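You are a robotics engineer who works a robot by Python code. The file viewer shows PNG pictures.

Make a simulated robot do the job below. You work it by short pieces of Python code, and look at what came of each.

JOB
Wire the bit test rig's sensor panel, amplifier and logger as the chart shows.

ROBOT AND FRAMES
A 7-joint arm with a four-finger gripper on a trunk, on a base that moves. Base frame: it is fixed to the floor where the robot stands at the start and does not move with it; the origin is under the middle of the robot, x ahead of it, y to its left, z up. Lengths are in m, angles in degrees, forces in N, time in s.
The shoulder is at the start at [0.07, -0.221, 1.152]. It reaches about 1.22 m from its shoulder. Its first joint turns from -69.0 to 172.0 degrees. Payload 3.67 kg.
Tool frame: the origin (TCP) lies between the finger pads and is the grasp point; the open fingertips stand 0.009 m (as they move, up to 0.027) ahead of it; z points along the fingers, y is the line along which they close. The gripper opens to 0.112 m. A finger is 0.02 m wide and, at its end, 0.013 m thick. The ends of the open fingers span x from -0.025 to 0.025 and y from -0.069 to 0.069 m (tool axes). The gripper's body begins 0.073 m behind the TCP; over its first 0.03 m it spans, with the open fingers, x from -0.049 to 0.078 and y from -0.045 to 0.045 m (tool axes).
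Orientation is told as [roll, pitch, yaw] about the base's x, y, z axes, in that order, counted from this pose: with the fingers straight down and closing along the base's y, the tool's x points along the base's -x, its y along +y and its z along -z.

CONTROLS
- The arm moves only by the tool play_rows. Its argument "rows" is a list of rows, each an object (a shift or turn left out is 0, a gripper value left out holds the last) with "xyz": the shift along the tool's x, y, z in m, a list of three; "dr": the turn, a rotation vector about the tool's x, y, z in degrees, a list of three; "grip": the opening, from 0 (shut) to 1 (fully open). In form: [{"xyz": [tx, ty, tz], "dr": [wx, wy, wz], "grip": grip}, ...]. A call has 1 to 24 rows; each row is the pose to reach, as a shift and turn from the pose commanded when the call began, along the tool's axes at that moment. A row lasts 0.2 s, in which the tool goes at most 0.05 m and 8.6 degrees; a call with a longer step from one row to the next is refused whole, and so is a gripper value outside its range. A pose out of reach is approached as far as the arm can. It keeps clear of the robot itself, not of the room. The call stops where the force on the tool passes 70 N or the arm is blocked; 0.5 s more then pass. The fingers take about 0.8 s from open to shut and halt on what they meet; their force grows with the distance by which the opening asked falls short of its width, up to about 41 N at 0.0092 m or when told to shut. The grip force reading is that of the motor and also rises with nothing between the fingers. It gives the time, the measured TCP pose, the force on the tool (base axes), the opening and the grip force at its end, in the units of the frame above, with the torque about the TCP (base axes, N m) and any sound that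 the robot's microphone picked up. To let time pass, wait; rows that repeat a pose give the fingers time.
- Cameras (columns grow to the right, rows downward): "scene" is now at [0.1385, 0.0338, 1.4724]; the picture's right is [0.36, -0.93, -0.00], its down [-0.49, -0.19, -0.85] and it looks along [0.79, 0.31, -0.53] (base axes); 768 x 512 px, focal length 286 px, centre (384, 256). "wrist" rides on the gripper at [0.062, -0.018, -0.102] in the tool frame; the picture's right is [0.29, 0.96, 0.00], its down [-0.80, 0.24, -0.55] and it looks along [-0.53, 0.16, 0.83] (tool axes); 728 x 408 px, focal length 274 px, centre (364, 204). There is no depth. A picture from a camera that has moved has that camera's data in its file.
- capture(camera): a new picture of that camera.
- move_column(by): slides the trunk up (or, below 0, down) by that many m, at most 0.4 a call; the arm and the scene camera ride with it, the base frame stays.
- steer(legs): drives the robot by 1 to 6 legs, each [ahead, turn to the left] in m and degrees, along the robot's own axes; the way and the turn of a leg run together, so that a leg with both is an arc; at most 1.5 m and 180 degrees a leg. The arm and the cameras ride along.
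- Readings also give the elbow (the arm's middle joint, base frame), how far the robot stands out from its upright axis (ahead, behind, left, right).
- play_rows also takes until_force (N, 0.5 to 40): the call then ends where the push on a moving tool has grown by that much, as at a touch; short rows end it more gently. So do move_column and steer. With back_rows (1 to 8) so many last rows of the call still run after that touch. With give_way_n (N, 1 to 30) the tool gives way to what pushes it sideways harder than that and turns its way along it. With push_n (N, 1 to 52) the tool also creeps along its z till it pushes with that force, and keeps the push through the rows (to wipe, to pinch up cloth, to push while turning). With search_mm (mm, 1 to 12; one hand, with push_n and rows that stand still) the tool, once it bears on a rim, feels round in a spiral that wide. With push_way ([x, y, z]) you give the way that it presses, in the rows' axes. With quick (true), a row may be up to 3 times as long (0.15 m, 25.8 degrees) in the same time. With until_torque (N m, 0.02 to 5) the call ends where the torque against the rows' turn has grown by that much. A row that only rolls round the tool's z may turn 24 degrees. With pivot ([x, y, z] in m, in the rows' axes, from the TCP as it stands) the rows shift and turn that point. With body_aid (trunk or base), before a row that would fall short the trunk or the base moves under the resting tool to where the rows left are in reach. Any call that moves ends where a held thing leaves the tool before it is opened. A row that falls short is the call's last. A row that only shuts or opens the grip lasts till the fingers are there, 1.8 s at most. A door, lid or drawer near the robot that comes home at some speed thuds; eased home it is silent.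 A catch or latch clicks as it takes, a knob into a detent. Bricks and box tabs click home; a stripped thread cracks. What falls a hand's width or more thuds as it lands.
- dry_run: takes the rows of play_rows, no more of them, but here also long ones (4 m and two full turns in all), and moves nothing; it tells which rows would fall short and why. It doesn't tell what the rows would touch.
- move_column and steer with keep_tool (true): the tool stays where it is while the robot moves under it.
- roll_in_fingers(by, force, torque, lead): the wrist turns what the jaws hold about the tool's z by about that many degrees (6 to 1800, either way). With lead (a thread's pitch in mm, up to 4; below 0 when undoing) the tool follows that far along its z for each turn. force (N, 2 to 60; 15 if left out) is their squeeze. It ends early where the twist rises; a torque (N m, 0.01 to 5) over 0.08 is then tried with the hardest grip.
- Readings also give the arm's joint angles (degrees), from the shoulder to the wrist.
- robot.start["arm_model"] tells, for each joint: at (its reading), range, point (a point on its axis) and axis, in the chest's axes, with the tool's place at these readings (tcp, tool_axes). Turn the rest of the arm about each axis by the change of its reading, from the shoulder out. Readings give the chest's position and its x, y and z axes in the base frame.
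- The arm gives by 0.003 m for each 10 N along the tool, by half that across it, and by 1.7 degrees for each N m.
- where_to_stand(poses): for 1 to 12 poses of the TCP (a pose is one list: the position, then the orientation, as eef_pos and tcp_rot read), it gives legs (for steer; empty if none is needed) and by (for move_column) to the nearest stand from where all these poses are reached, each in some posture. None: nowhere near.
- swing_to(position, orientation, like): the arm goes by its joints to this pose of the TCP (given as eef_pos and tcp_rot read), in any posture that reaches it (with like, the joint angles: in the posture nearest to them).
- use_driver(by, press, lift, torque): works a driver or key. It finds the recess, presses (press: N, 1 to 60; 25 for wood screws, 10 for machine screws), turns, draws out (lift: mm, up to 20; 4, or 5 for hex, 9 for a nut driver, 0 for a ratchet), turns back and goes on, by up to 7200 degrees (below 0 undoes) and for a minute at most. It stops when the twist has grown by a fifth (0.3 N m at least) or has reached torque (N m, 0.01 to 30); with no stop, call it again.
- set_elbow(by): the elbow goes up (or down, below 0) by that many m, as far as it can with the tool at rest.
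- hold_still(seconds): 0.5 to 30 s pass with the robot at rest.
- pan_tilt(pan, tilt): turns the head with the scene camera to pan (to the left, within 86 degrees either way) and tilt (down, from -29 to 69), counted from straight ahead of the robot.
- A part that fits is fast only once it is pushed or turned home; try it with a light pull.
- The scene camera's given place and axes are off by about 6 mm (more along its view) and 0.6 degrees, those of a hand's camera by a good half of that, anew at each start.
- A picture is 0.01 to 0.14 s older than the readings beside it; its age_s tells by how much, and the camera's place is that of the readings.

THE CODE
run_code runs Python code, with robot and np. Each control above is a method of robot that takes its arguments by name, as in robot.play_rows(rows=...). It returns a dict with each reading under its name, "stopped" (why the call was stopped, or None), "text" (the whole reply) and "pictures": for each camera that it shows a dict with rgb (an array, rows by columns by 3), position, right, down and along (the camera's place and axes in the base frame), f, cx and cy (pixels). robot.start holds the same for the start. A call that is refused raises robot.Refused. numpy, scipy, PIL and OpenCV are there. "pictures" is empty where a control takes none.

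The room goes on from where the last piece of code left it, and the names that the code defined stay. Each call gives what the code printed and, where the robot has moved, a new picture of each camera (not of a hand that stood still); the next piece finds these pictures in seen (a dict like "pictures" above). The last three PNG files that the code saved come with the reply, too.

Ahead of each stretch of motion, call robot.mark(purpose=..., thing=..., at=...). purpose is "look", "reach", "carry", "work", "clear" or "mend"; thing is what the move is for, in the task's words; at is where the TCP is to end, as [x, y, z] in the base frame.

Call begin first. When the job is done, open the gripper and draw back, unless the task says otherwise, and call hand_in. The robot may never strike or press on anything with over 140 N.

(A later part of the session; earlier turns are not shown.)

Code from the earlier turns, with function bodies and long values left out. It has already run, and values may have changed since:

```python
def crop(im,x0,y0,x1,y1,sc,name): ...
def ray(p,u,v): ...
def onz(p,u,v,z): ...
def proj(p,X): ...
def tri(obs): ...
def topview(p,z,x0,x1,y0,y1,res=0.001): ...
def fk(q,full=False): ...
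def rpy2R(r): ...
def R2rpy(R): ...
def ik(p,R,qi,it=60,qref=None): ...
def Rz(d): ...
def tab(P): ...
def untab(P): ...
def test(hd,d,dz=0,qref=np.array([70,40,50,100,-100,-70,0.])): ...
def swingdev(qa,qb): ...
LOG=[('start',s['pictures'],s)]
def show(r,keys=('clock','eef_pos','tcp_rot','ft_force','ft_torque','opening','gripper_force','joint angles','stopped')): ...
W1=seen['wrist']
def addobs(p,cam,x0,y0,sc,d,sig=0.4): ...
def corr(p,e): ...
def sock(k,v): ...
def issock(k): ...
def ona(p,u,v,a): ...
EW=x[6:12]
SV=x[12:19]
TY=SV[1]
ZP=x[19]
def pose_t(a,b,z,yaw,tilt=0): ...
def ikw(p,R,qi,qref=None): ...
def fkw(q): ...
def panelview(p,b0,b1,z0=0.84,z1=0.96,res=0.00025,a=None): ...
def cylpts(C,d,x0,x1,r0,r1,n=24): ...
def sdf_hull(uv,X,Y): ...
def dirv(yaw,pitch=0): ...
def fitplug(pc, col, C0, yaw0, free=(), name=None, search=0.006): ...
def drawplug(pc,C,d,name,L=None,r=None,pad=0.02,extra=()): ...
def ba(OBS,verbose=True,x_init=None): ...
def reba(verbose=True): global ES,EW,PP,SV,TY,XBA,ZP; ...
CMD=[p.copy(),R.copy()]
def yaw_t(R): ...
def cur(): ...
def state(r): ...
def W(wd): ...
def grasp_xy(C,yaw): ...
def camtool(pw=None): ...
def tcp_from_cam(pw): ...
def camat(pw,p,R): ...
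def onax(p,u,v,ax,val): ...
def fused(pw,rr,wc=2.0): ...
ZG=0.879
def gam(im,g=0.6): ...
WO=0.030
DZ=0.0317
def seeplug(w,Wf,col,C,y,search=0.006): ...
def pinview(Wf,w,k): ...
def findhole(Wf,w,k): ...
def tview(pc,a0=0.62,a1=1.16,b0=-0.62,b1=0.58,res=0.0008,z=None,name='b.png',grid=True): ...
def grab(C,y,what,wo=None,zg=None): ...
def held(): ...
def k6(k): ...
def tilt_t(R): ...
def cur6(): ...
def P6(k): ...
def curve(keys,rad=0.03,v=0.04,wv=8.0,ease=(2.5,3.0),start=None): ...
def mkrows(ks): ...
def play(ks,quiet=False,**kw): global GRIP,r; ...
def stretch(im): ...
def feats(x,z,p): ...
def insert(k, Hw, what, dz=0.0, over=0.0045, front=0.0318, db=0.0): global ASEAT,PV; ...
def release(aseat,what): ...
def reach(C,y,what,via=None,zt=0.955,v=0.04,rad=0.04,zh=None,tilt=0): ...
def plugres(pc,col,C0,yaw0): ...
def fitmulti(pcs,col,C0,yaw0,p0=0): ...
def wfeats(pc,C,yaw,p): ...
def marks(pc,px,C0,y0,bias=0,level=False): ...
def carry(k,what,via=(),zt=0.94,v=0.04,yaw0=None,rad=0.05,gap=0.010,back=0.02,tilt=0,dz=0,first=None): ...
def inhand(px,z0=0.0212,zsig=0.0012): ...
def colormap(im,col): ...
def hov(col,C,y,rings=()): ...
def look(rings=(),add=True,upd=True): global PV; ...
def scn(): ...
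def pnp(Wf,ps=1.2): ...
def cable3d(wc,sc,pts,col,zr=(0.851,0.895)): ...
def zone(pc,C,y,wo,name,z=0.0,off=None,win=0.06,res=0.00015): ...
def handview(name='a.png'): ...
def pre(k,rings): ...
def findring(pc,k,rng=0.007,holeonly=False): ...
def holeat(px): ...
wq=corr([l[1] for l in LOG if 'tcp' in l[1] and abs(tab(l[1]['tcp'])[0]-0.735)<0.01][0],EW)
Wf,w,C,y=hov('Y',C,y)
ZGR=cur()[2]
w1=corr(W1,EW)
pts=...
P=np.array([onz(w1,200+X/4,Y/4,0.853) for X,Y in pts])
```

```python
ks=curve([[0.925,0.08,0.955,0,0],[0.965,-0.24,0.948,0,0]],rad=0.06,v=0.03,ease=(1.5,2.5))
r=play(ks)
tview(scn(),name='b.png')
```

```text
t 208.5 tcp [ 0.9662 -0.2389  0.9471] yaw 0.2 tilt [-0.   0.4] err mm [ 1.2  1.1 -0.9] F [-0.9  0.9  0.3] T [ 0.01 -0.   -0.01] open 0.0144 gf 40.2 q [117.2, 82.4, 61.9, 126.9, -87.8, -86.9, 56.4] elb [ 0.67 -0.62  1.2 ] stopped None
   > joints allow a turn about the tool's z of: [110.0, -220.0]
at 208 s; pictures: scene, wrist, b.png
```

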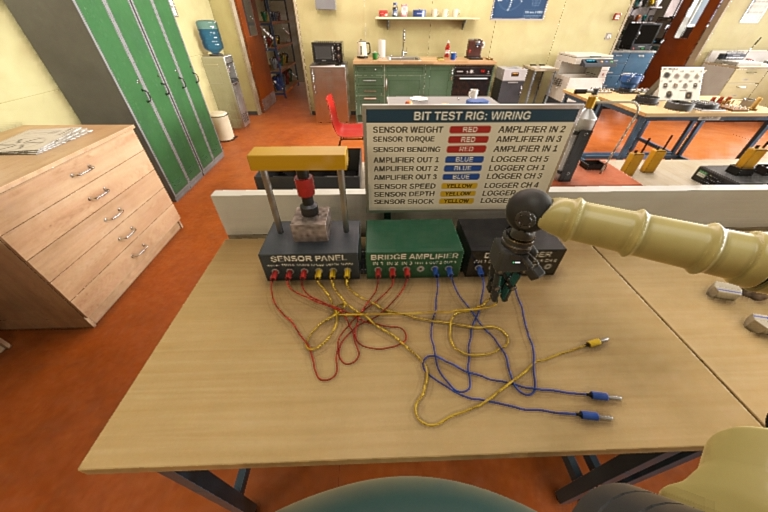

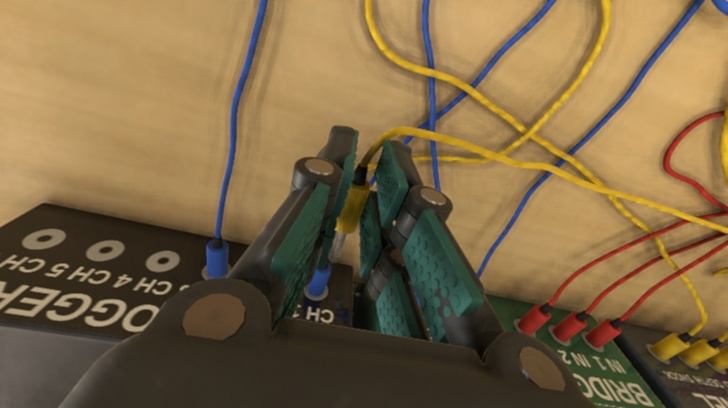

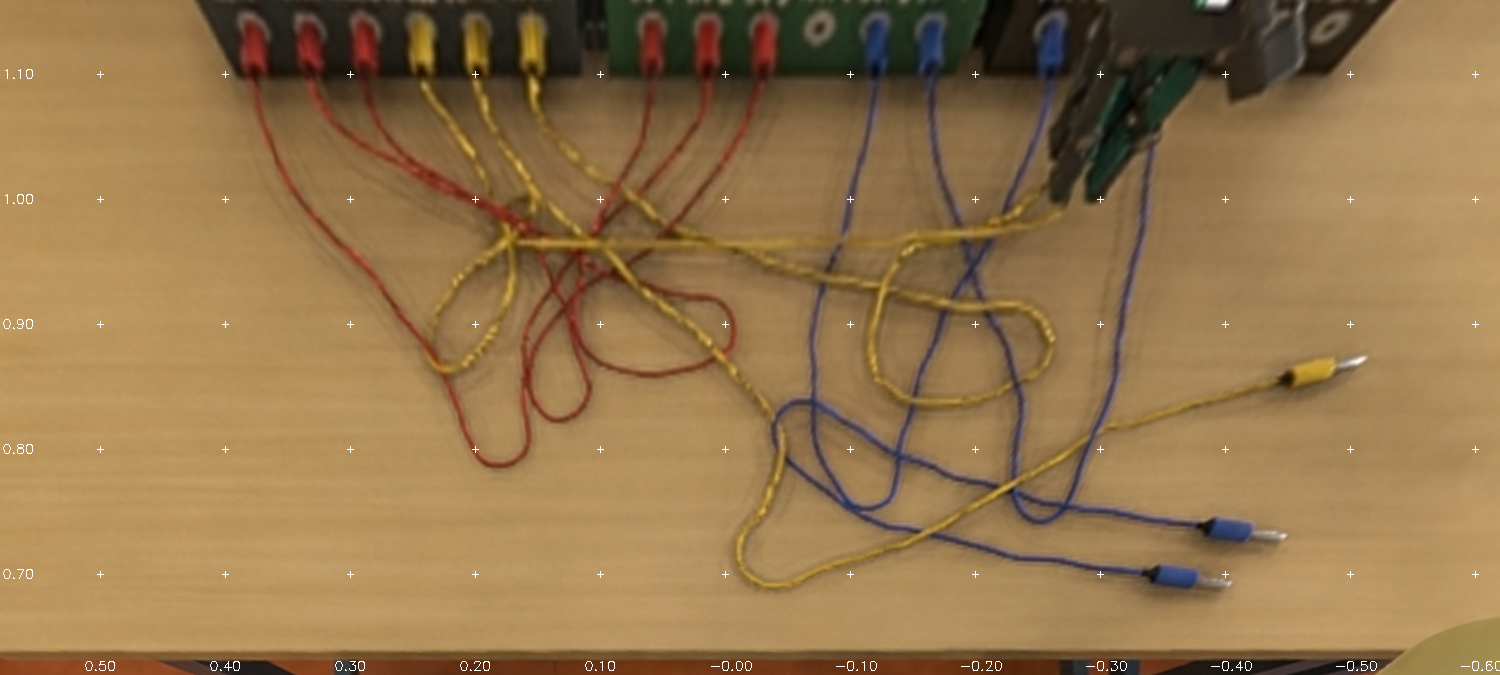

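```python
crop(gam(seen['scene']['rgb'],0.75),285,270,385,370,12,'a.png')
print(robot.hold_still(seconds=0.5)['text'] if False else '')
```

```text
at 208 s; pictures: a.png
```

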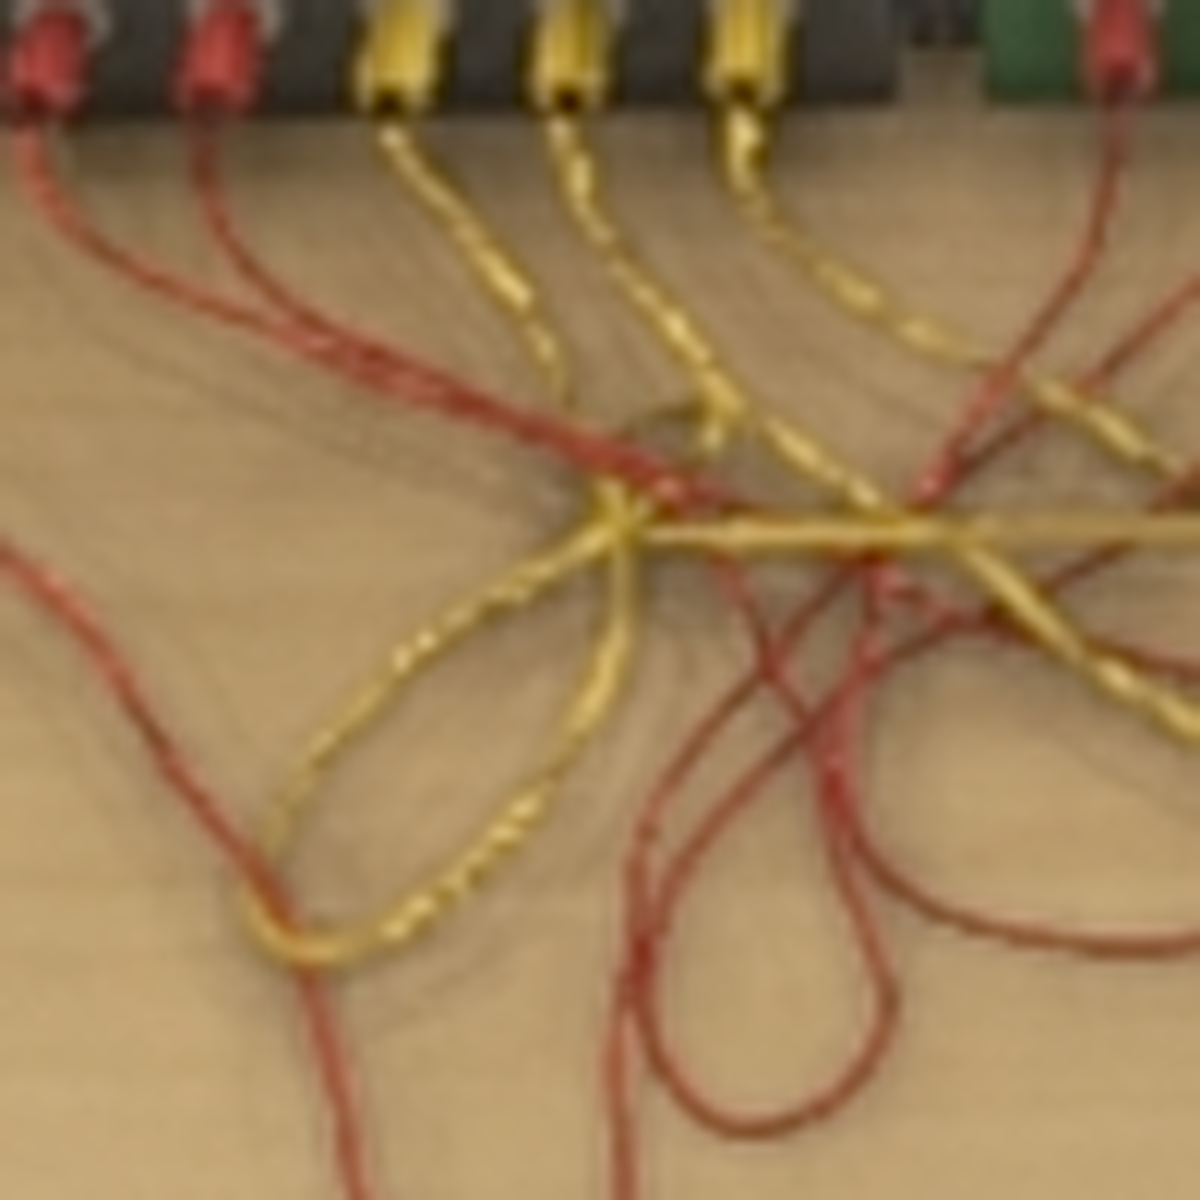

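```python
x_,z_,p_=inhand([(320,12),(301,123),(213,411),(140,586)],0.0228)
X=tab(sock('L4',SV))
ks=curve([[1.0,X[1]+0.004,0.93,0,0],[SV[0]-0.0695,X[1],X[2]+z_,0,0]],rad=0.035,v=0.02,ease=(1,2))
r=play(ks,until_force=3.0)
tview(scn(),name='c.png')
if not r['stopped']:Wf,w,Hw=pre('L4',['L6','A4'])
```

```text
x,z,pitch [-16.2631  22.6375   0.299 ] res [-0.   0.3 -0.2 -1.  -0.7  0.8 -0.6 -0.4 -0.1] tip -59.26247425909327 22.413050719057992
t 215.2 tcp [ 1.0321 -0.3661  0.9112] yaw 0.2 tilt [-0.1  0.4] err mm [ 0.6  0.9 -2. ] F [-0.3  0.6 -0.1] T [ 0.03  0.02 -0.04] open 0.0144 gf 40.9 q [117.1, 87.4, 58.6, 113.0, -90.4, -85.5, 38.2] elb [ 0.64 -0.64  1.17] stopped None
   > joints allow a turn about the tool's z of: [130.0, -210.0]
cam-cmd [ 0.6  0.4 -1.1] eef-cmd [ 0.6  0.9 -2. ] rot cam-cmd [0.23 0.02 0.23]
L6 0.96 [0.  0.4 0. ]
A4 0.87 [-0.   0.2  0.4]
hole px [272. 848.] area 5152 in tool [-0.0691 -0.0001  0.022 ]
hole from TCP [ 0.0691  0.0001 -0.0221] model [ 0.0691 -0.0004 -0.0217]
at 215 s; pictures: scene, wrist, c.png, b.png
```

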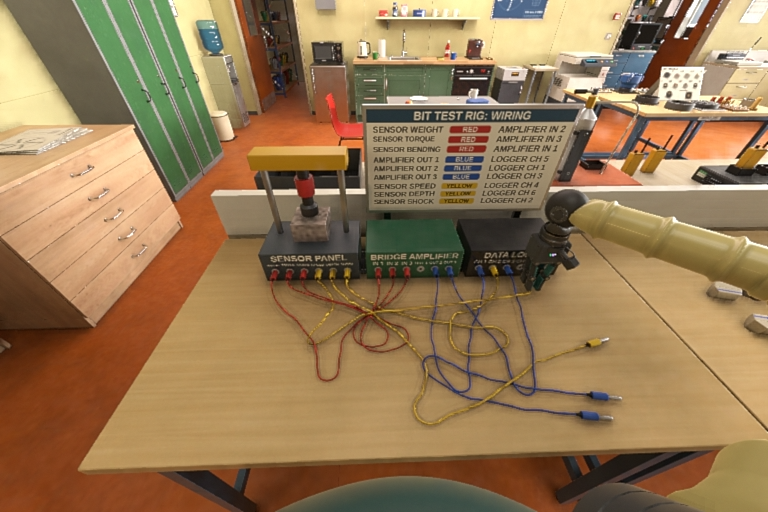

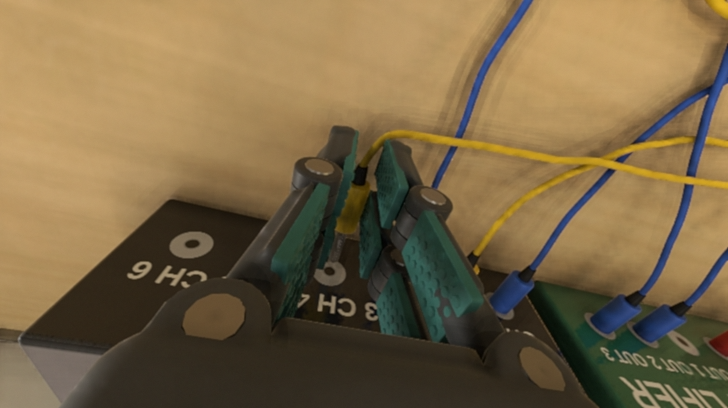

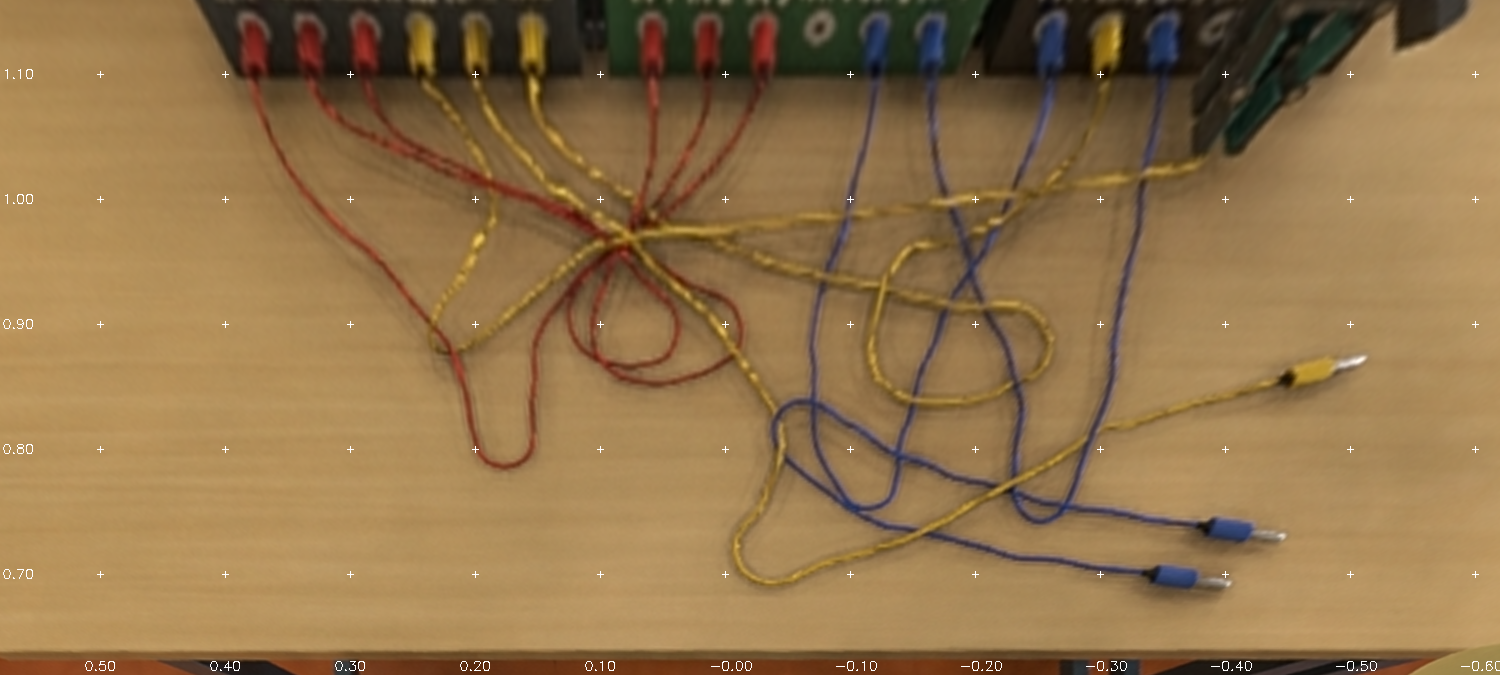

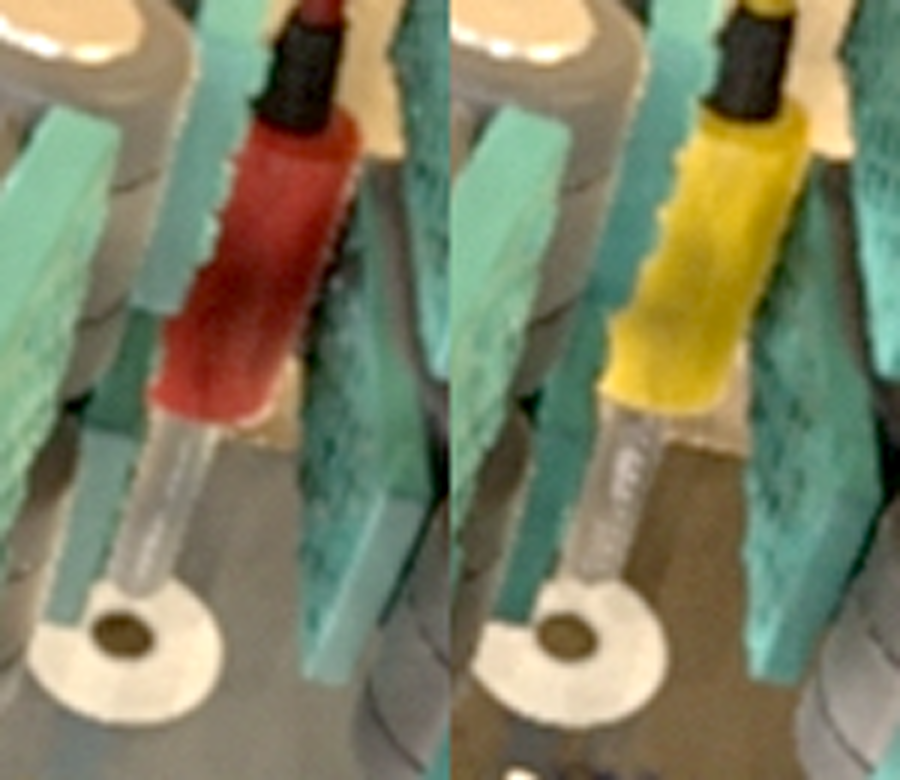

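```python
print(Hw,x_,z_,cur6())
r=insert('L4',Hw,'push the yellow plug into LOGGER CH 4',dz=float(Hw[2]+z_)+0.0003,front=-x_+0.015,db=-0.0004); tview(scn(),name='b.png')
```

```text
[ 0.0691  0.0001 -0.0221] -0.016263059857185194 0.022637463492714255 [ 1.0317 -0.3668  0.9126  0.      0.     -0.    ]
t 218.1 tcp [ 1.0693 -0.3667  0.9143] yaw 0.3 tilt [-0.6  0.4] err mm [-4.8  0.4  0.8] F [-17.2   3.7   1.1] T [ 0.16  0.23 -0.02] open 0.0144 gf 41.1 q [116.4, 83.0, 58.5, 107.2, -88.0, -84.3, 36.0] elb [ 0.67 -0.62  1.18] stopped None
   > joints allow a turn about the tool's z of: [130.0, -200.0]
   > heard: snap
at 218 s; pictures: scene, wrist, a.png, b.png
```

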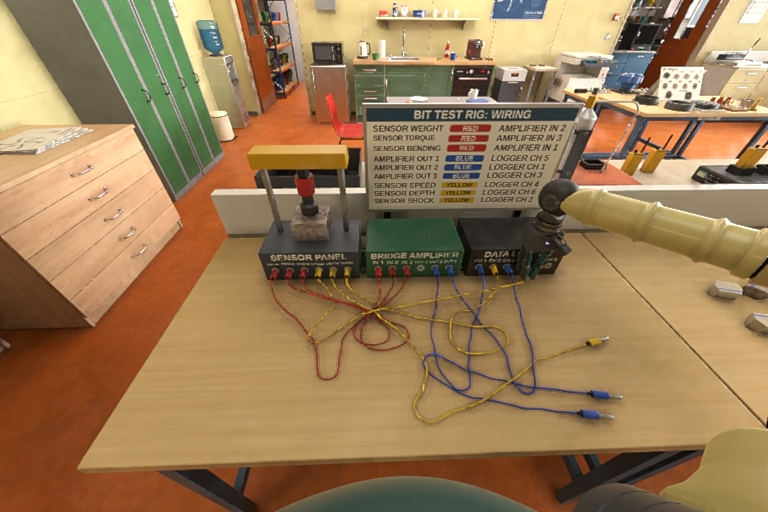

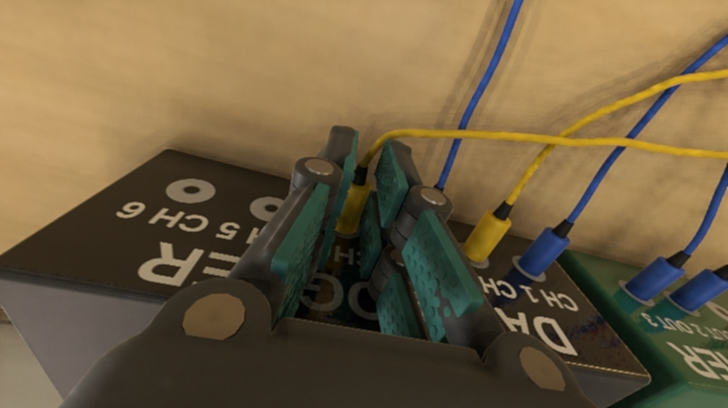

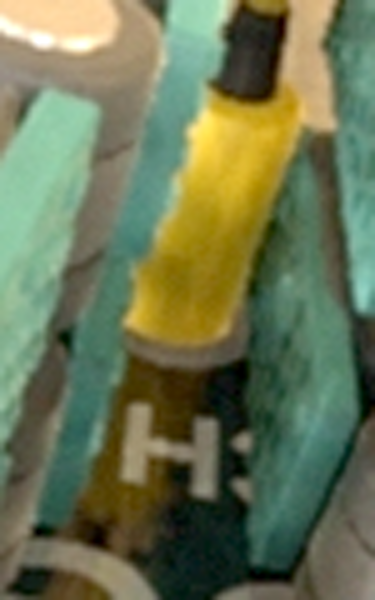

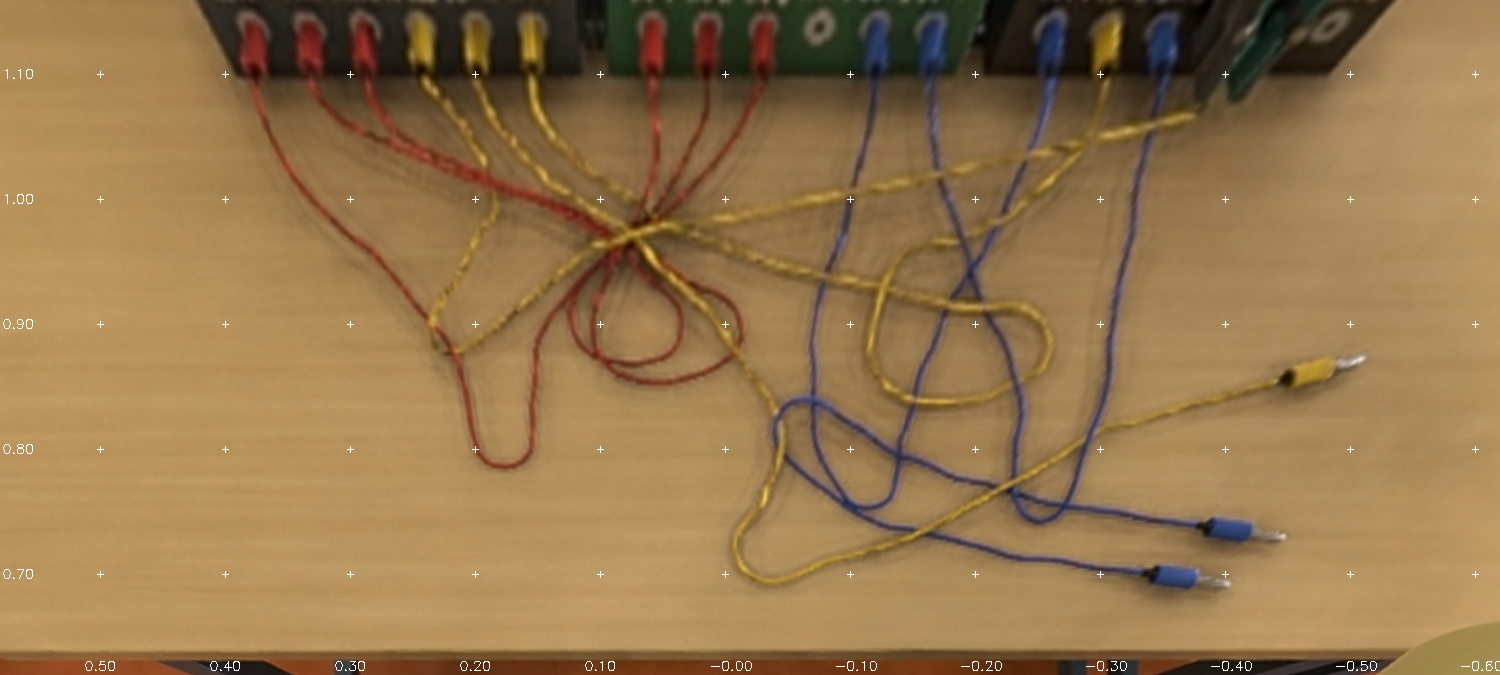

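```python
C=untab([0.861,-0.462,ZP]); y=-76
release(ASEAT-0.0005,'yellow plug in LOGGER CH 4'); r=reach(C,y,'free yellow plug of the DEPTH lead'); Wf,w,C,y=hov('Y',C,y); print(tab(C),y)
```

```text
13 rows {}
t 221.9 tcp [ 0.8561 -0.4463  0.913 ] yaw -75.9 tilt [-0.1 -0. ] err mm [-0.9 -0.3  1. ] F [-0.   0.8  0.3] T [-0.04 -0.02  0.01] open 0.0304 gf 0.1 q [118.2, 113.3, 66.5, 129.0, -96.7, -99.0, 106.4] elb [ 0.43 -0.66  1.07] stopped None
   > joints allow a turn about the tool's z of: [60.0, -270.0]
cam-cmd [-2.6 -0.7  1.4] eef-cmd [-0.9 -0.3  1. ] rot cam-cmd [-0.1   0.13  0.23]
a.png x0,y0,sc 295 105 4
plug [ 0.8599 -0.4599  0.8584] -75.8 shift mm [-1.1  2.1  0. ] in tool [-0.0141  0.0007  0.0544]
[ 0.8602 -0.4598  0.8582] -75.78608152909126
at 222 s; pictures: scene, wrist, a.png, b.png
```

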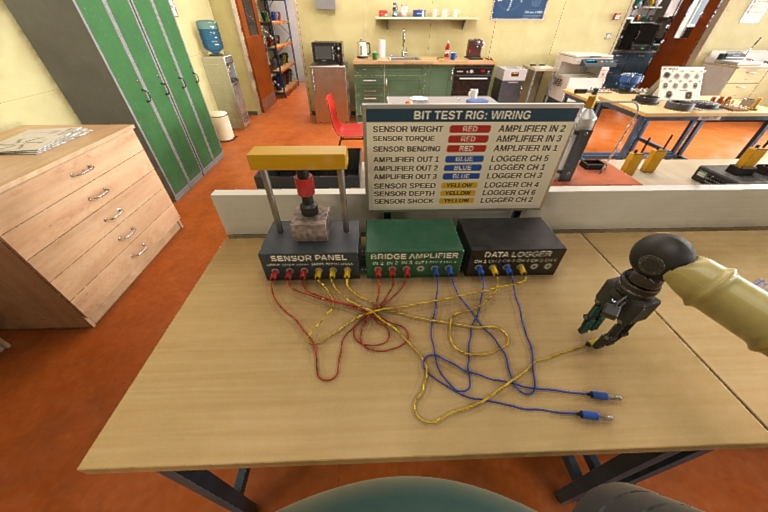

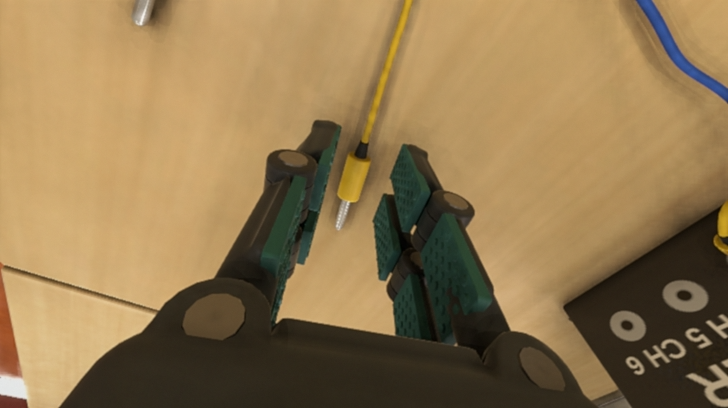

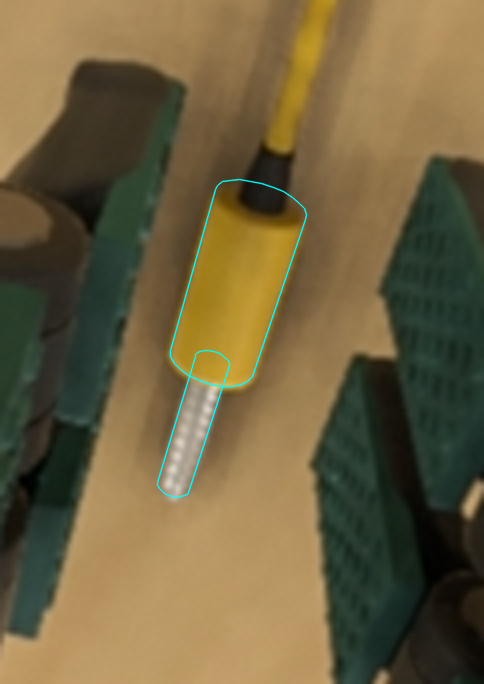

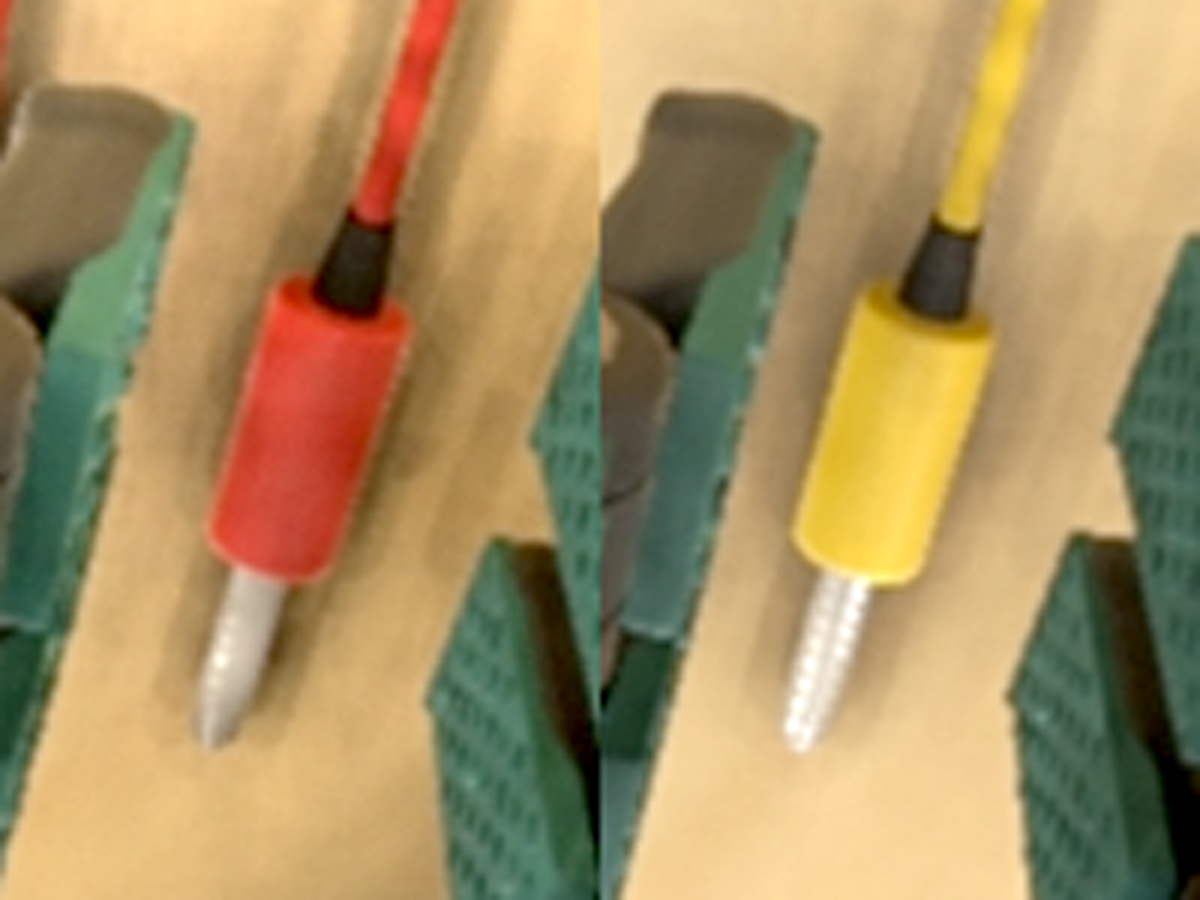

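```python
r=grab(C,y,'free yellow plug of the DEPTH lead',wo=0.026,zg=ZG+0.0005)
if held():
    r=carry('L6','yellow DEPTH plug to LOGGER CH 6',via=[[0.90,-0.450,0.925,-35]],zt=0.925,rad=0.09,v=0.04,back=0.03,dz=0.0005); Wf,w,Hw=pre('L6',['L5','L6'])
```

```text
t 223.7 tcp [ 0.8571 -0.4431  0.8793] yaw -75.9 tilt [-0.1  0.1] err mm [ 1.   0.7 -0.2] F [-0.3 -0.3 -0.3] T [-0.   -0.03  0.02] open 0.0143 gf 41.4 q [116.8, 113.1, 63.0, 128.7, -99.2, -95.0, 106.6] elb [ 0.43 -0.65  1.07] stopped None
   > mean force: [0.26, 0.12, -0.15]
   > joints allow a turn about the tool's z of: [60.0, -280.0]
13 rows {} tip nearest to panel 0.0085
t 227.4 tcp [ 1.0346 -0.4501  0.9108] yaw -0.1 tilt [-0.1  0. ] err mm [ 3.1  1.  -0.9] F [-1.2  0.1 -0.7] T [-0.   -0.01 -0.02] open 0.0147 gf 40.2 q [115.7, 92.3, 62.2, 108.1, -91.8, -88.4, 29.3] elb [ 0.6  -0.65  1.15] stopped None
   > joints allow a turn about the tool's z of: [140.0, -200.0]
cam-cmd [ 1.6 -0.1  0.3] eef-cmd [ 3.1  1.  -0.9] rot cam-cmd [ 0.07  0.02 -0.01]
L5 0.27 [-0.  -1.8 -3.2]
L6 0.72 [0.  1.4 0. ]
hole px [285. 845.] area 4673 in tool [-0.0681  0.0008  0.0216]
hole from TCP [ 0.0681  0.0007 -0.0217] model [ 0.0681 -0.0003 -0.021 ]
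at 227 s; pictures: scene, wrist, b.png
```

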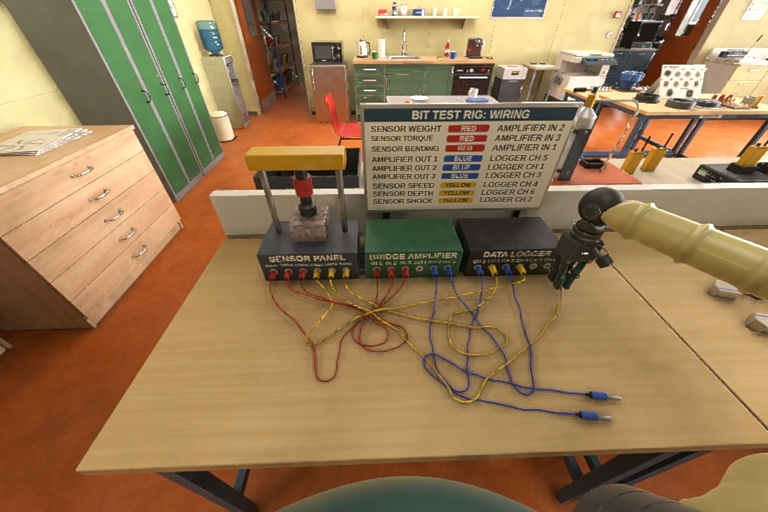

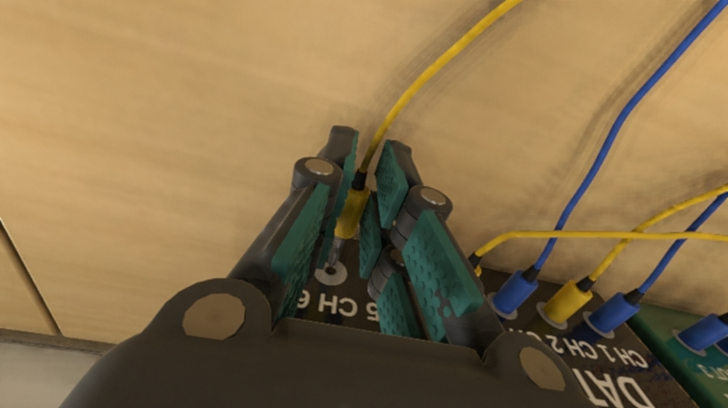

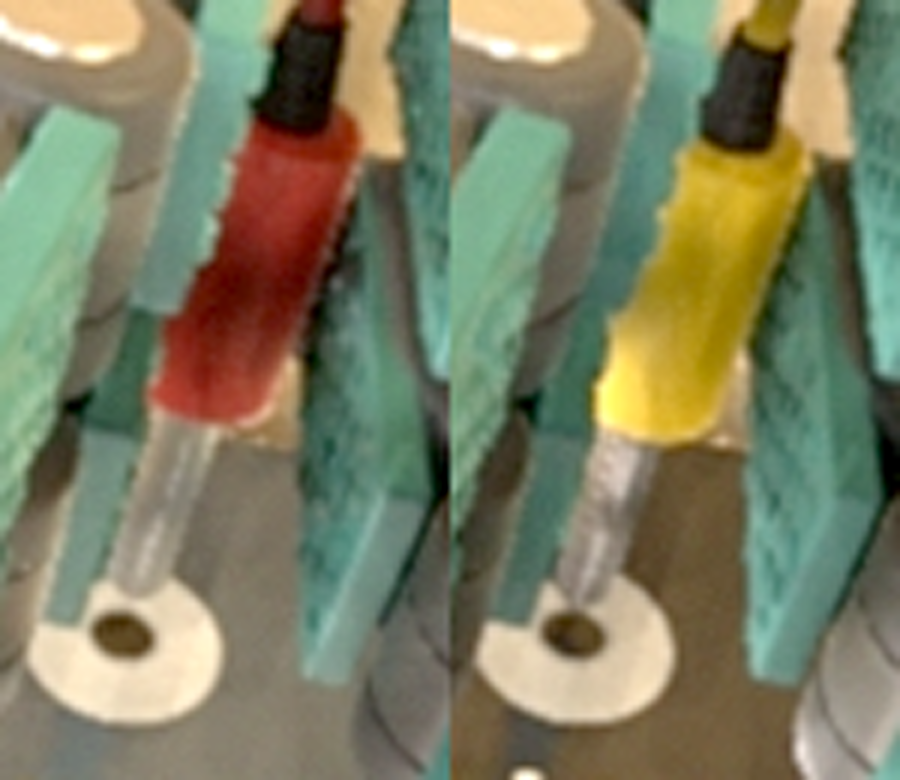

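```python
x_,z_,p_=inhand([(313,46),(291,153),(202,441),(130,611)],0.0215)
print(x_,z_,p_)
if abs(z_-0.0215)<0.003 and -0.020<x_<-0.013:
    r=insert('L6',Hw,'push the yellow plug into LOGGER CH 6',dz=float(Hw[2]+z_)+0.0003,front=-x_+0.015,db=-0.0004); tview(scn(),name='b.png')
```

```text
x,z,pitch [-18.9014  21.503    0.4259] res [-0.4 -0.   0.1 -0.2 -0.   0.3  0.1 -0.1  0. ] tip -61.900239585378515 21.18335813093993
-0.018901427530881674 0.02150298588639407 0.4258951174372655
t 230.3 tcp [ 1.0681 -0.4516  0.913 ] yaw -0.0 tilt [-0.4  0.1] err mm [-2.9 -1.1  1.3] F [-12.8   2.8  -1.4] T [0.03 0.2  0.07] open 0.0143 gf 40.7 q [115.2, 88.3, 61.1, 102.7, -89.9, -86.6, 27.3] elb [ 0.63 -0.64  1.17] stopped None
   > joints allow a turn about the tool's z of: [140.0, -200.0]
   > heard: snap
at 230 s; pictures: scene, wrist, a.png, b.png
```

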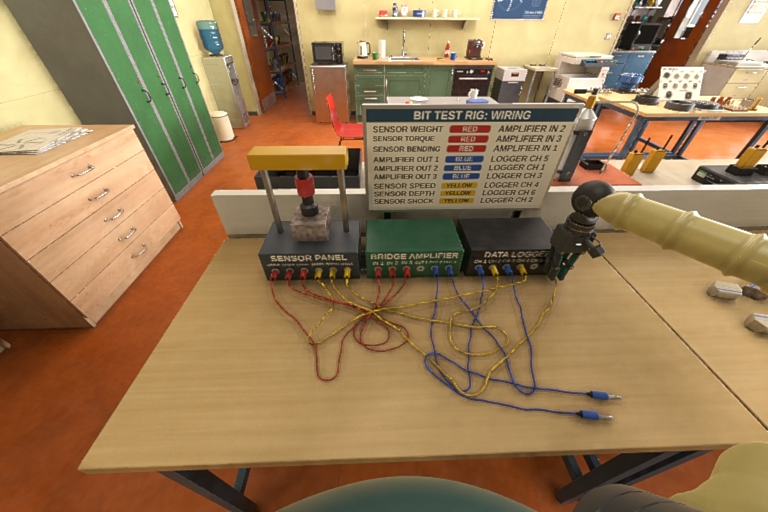

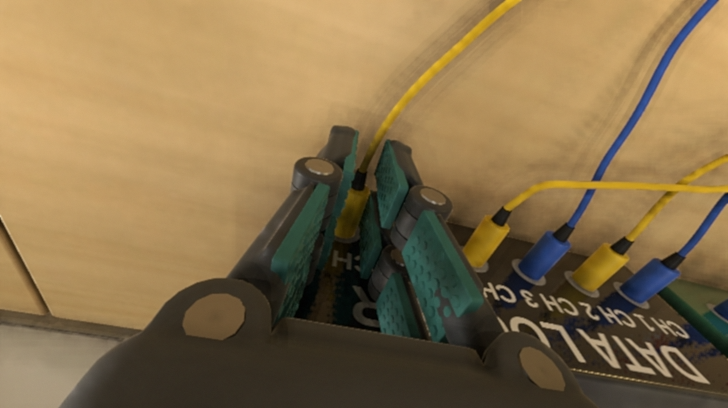

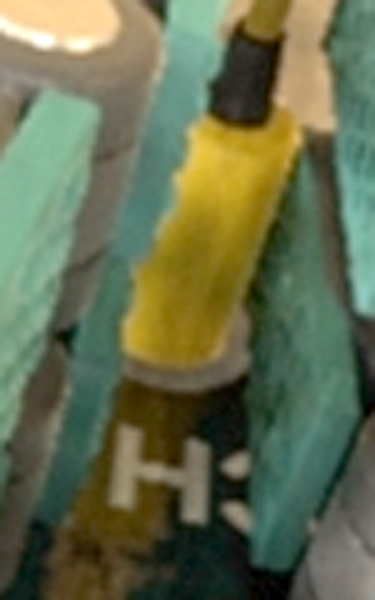

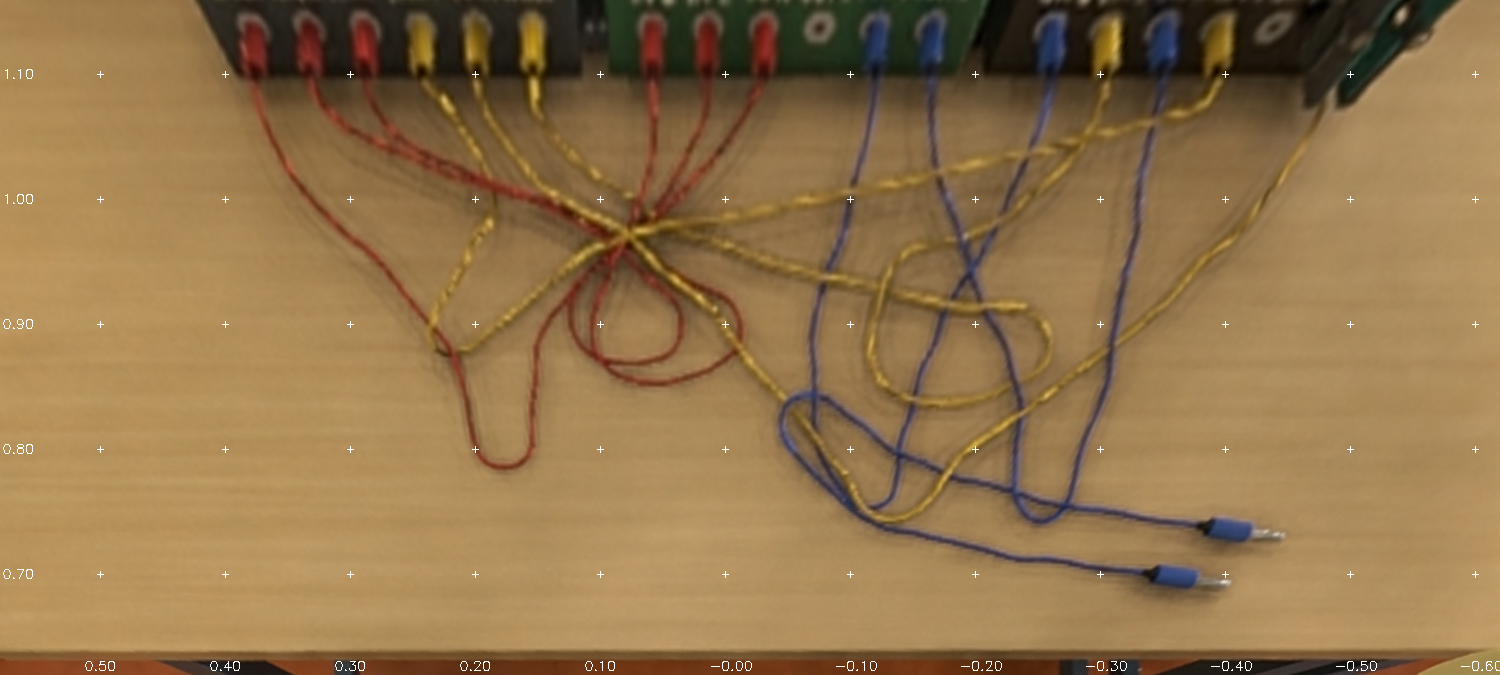

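```python
import inspect
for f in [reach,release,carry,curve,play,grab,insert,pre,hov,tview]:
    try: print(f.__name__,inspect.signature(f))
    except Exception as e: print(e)
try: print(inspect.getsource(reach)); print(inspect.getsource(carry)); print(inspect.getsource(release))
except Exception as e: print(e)
print(type(CMD),CMD)
from scipy.spatial.transform import Rotation as Rr
def rowto(a,b,z,yaw):
    c=cur6()
    R0=Rr.from_euler('z',c[3]+TY,degrees=True).as_matrix()@np.diag([-1,1,-1.])
    R1=Rr.from_euler('z',yaw+TY,degrees=True).as_matrix()@np.diag([-1,1,-1.])
    d=R0.T@(untab([a,b,z])-untab(c[:3]))
    return dict(xyz=[float(v) for v in d],dr=[float(v) for v in Rr.from_matrix(R0.T@R1).as_rotvec(degrees=True)])
print(TY)
rows=[rowto(1.04,-0.45,0.95,0),rowto(0.85,-0.40,0.95,-50),rowto(0.699,-0.342,0.912,-98),rowto(0.699,-0.342,0.879,-98),rowto(0.736,-0.385,0.912,-98),rowto(0.736,-0.385,0.879,-98)]
print(robot.dry_run(rows=rows)['text'])
im=seen['scene']['rgb']
from PIL import Image
Image.fromarray(im[330:430,400:640]).resize((1440,600),Image.BICUBIC).save('c.png')
```

```text
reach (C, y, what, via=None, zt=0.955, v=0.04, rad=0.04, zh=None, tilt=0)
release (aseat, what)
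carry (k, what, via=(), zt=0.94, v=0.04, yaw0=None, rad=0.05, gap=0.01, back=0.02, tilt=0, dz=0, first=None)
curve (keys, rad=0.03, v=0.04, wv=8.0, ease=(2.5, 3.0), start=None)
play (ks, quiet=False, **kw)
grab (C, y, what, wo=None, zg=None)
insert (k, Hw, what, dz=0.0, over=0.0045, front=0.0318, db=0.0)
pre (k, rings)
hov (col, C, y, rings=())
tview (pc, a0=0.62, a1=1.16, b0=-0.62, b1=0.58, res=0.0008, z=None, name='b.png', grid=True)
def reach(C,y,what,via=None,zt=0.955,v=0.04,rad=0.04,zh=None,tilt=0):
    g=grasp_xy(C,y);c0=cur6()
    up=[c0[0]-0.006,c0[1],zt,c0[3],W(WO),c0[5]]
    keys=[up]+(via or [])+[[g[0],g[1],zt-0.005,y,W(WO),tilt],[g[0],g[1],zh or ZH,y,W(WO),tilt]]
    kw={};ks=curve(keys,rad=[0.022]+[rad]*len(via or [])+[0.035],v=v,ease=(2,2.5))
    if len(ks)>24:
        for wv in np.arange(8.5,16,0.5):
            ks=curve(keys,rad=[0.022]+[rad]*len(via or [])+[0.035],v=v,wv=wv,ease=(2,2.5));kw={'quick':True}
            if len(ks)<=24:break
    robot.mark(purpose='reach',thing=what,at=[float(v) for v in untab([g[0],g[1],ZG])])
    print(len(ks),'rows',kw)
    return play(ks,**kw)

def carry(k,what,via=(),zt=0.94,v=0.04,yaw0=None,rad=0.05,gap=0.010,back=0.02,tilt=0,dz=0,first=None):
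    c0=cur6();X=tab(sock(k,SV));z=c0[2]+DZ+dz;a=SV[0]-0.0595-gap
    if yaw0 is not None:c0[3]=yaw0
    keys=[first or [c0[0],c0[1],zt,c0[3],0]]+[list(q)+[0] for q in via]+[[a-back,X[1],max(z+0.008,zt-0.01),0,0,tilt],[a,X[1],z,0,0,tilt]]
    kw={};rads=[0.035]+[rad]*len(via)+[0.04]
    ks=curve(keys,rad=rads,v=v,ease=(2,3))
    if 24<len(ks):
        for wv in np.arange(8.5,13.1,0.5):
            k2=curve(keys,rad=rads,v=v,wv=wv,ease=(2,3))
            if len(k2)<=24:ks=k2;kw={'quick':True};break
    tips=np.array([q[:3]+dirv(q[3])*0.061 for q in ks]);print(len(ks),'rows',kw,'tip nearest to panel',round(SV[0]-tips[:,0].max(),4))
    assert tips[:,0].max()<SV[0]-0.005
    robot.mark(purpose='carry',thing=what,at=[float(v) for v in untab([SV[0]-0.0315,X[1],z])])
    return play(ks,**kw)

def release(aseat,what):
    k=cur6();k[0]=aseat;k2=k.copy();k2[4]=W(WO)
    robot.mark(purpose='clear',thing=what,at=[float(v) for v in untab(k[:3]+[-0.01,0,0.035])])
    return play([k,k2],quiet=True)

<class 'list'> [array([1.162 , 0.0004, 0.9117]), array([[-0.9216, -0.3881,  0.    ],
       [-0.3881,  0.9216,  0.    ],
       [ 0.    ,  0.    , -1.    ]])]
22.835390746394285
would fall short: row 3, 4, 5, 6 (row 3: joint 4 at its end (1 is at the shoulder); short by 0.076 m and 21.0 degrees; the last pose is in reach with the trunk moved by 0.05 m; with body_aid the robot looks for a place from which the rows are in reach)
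at 230 s; pictures: scene, wrist, c.png
```

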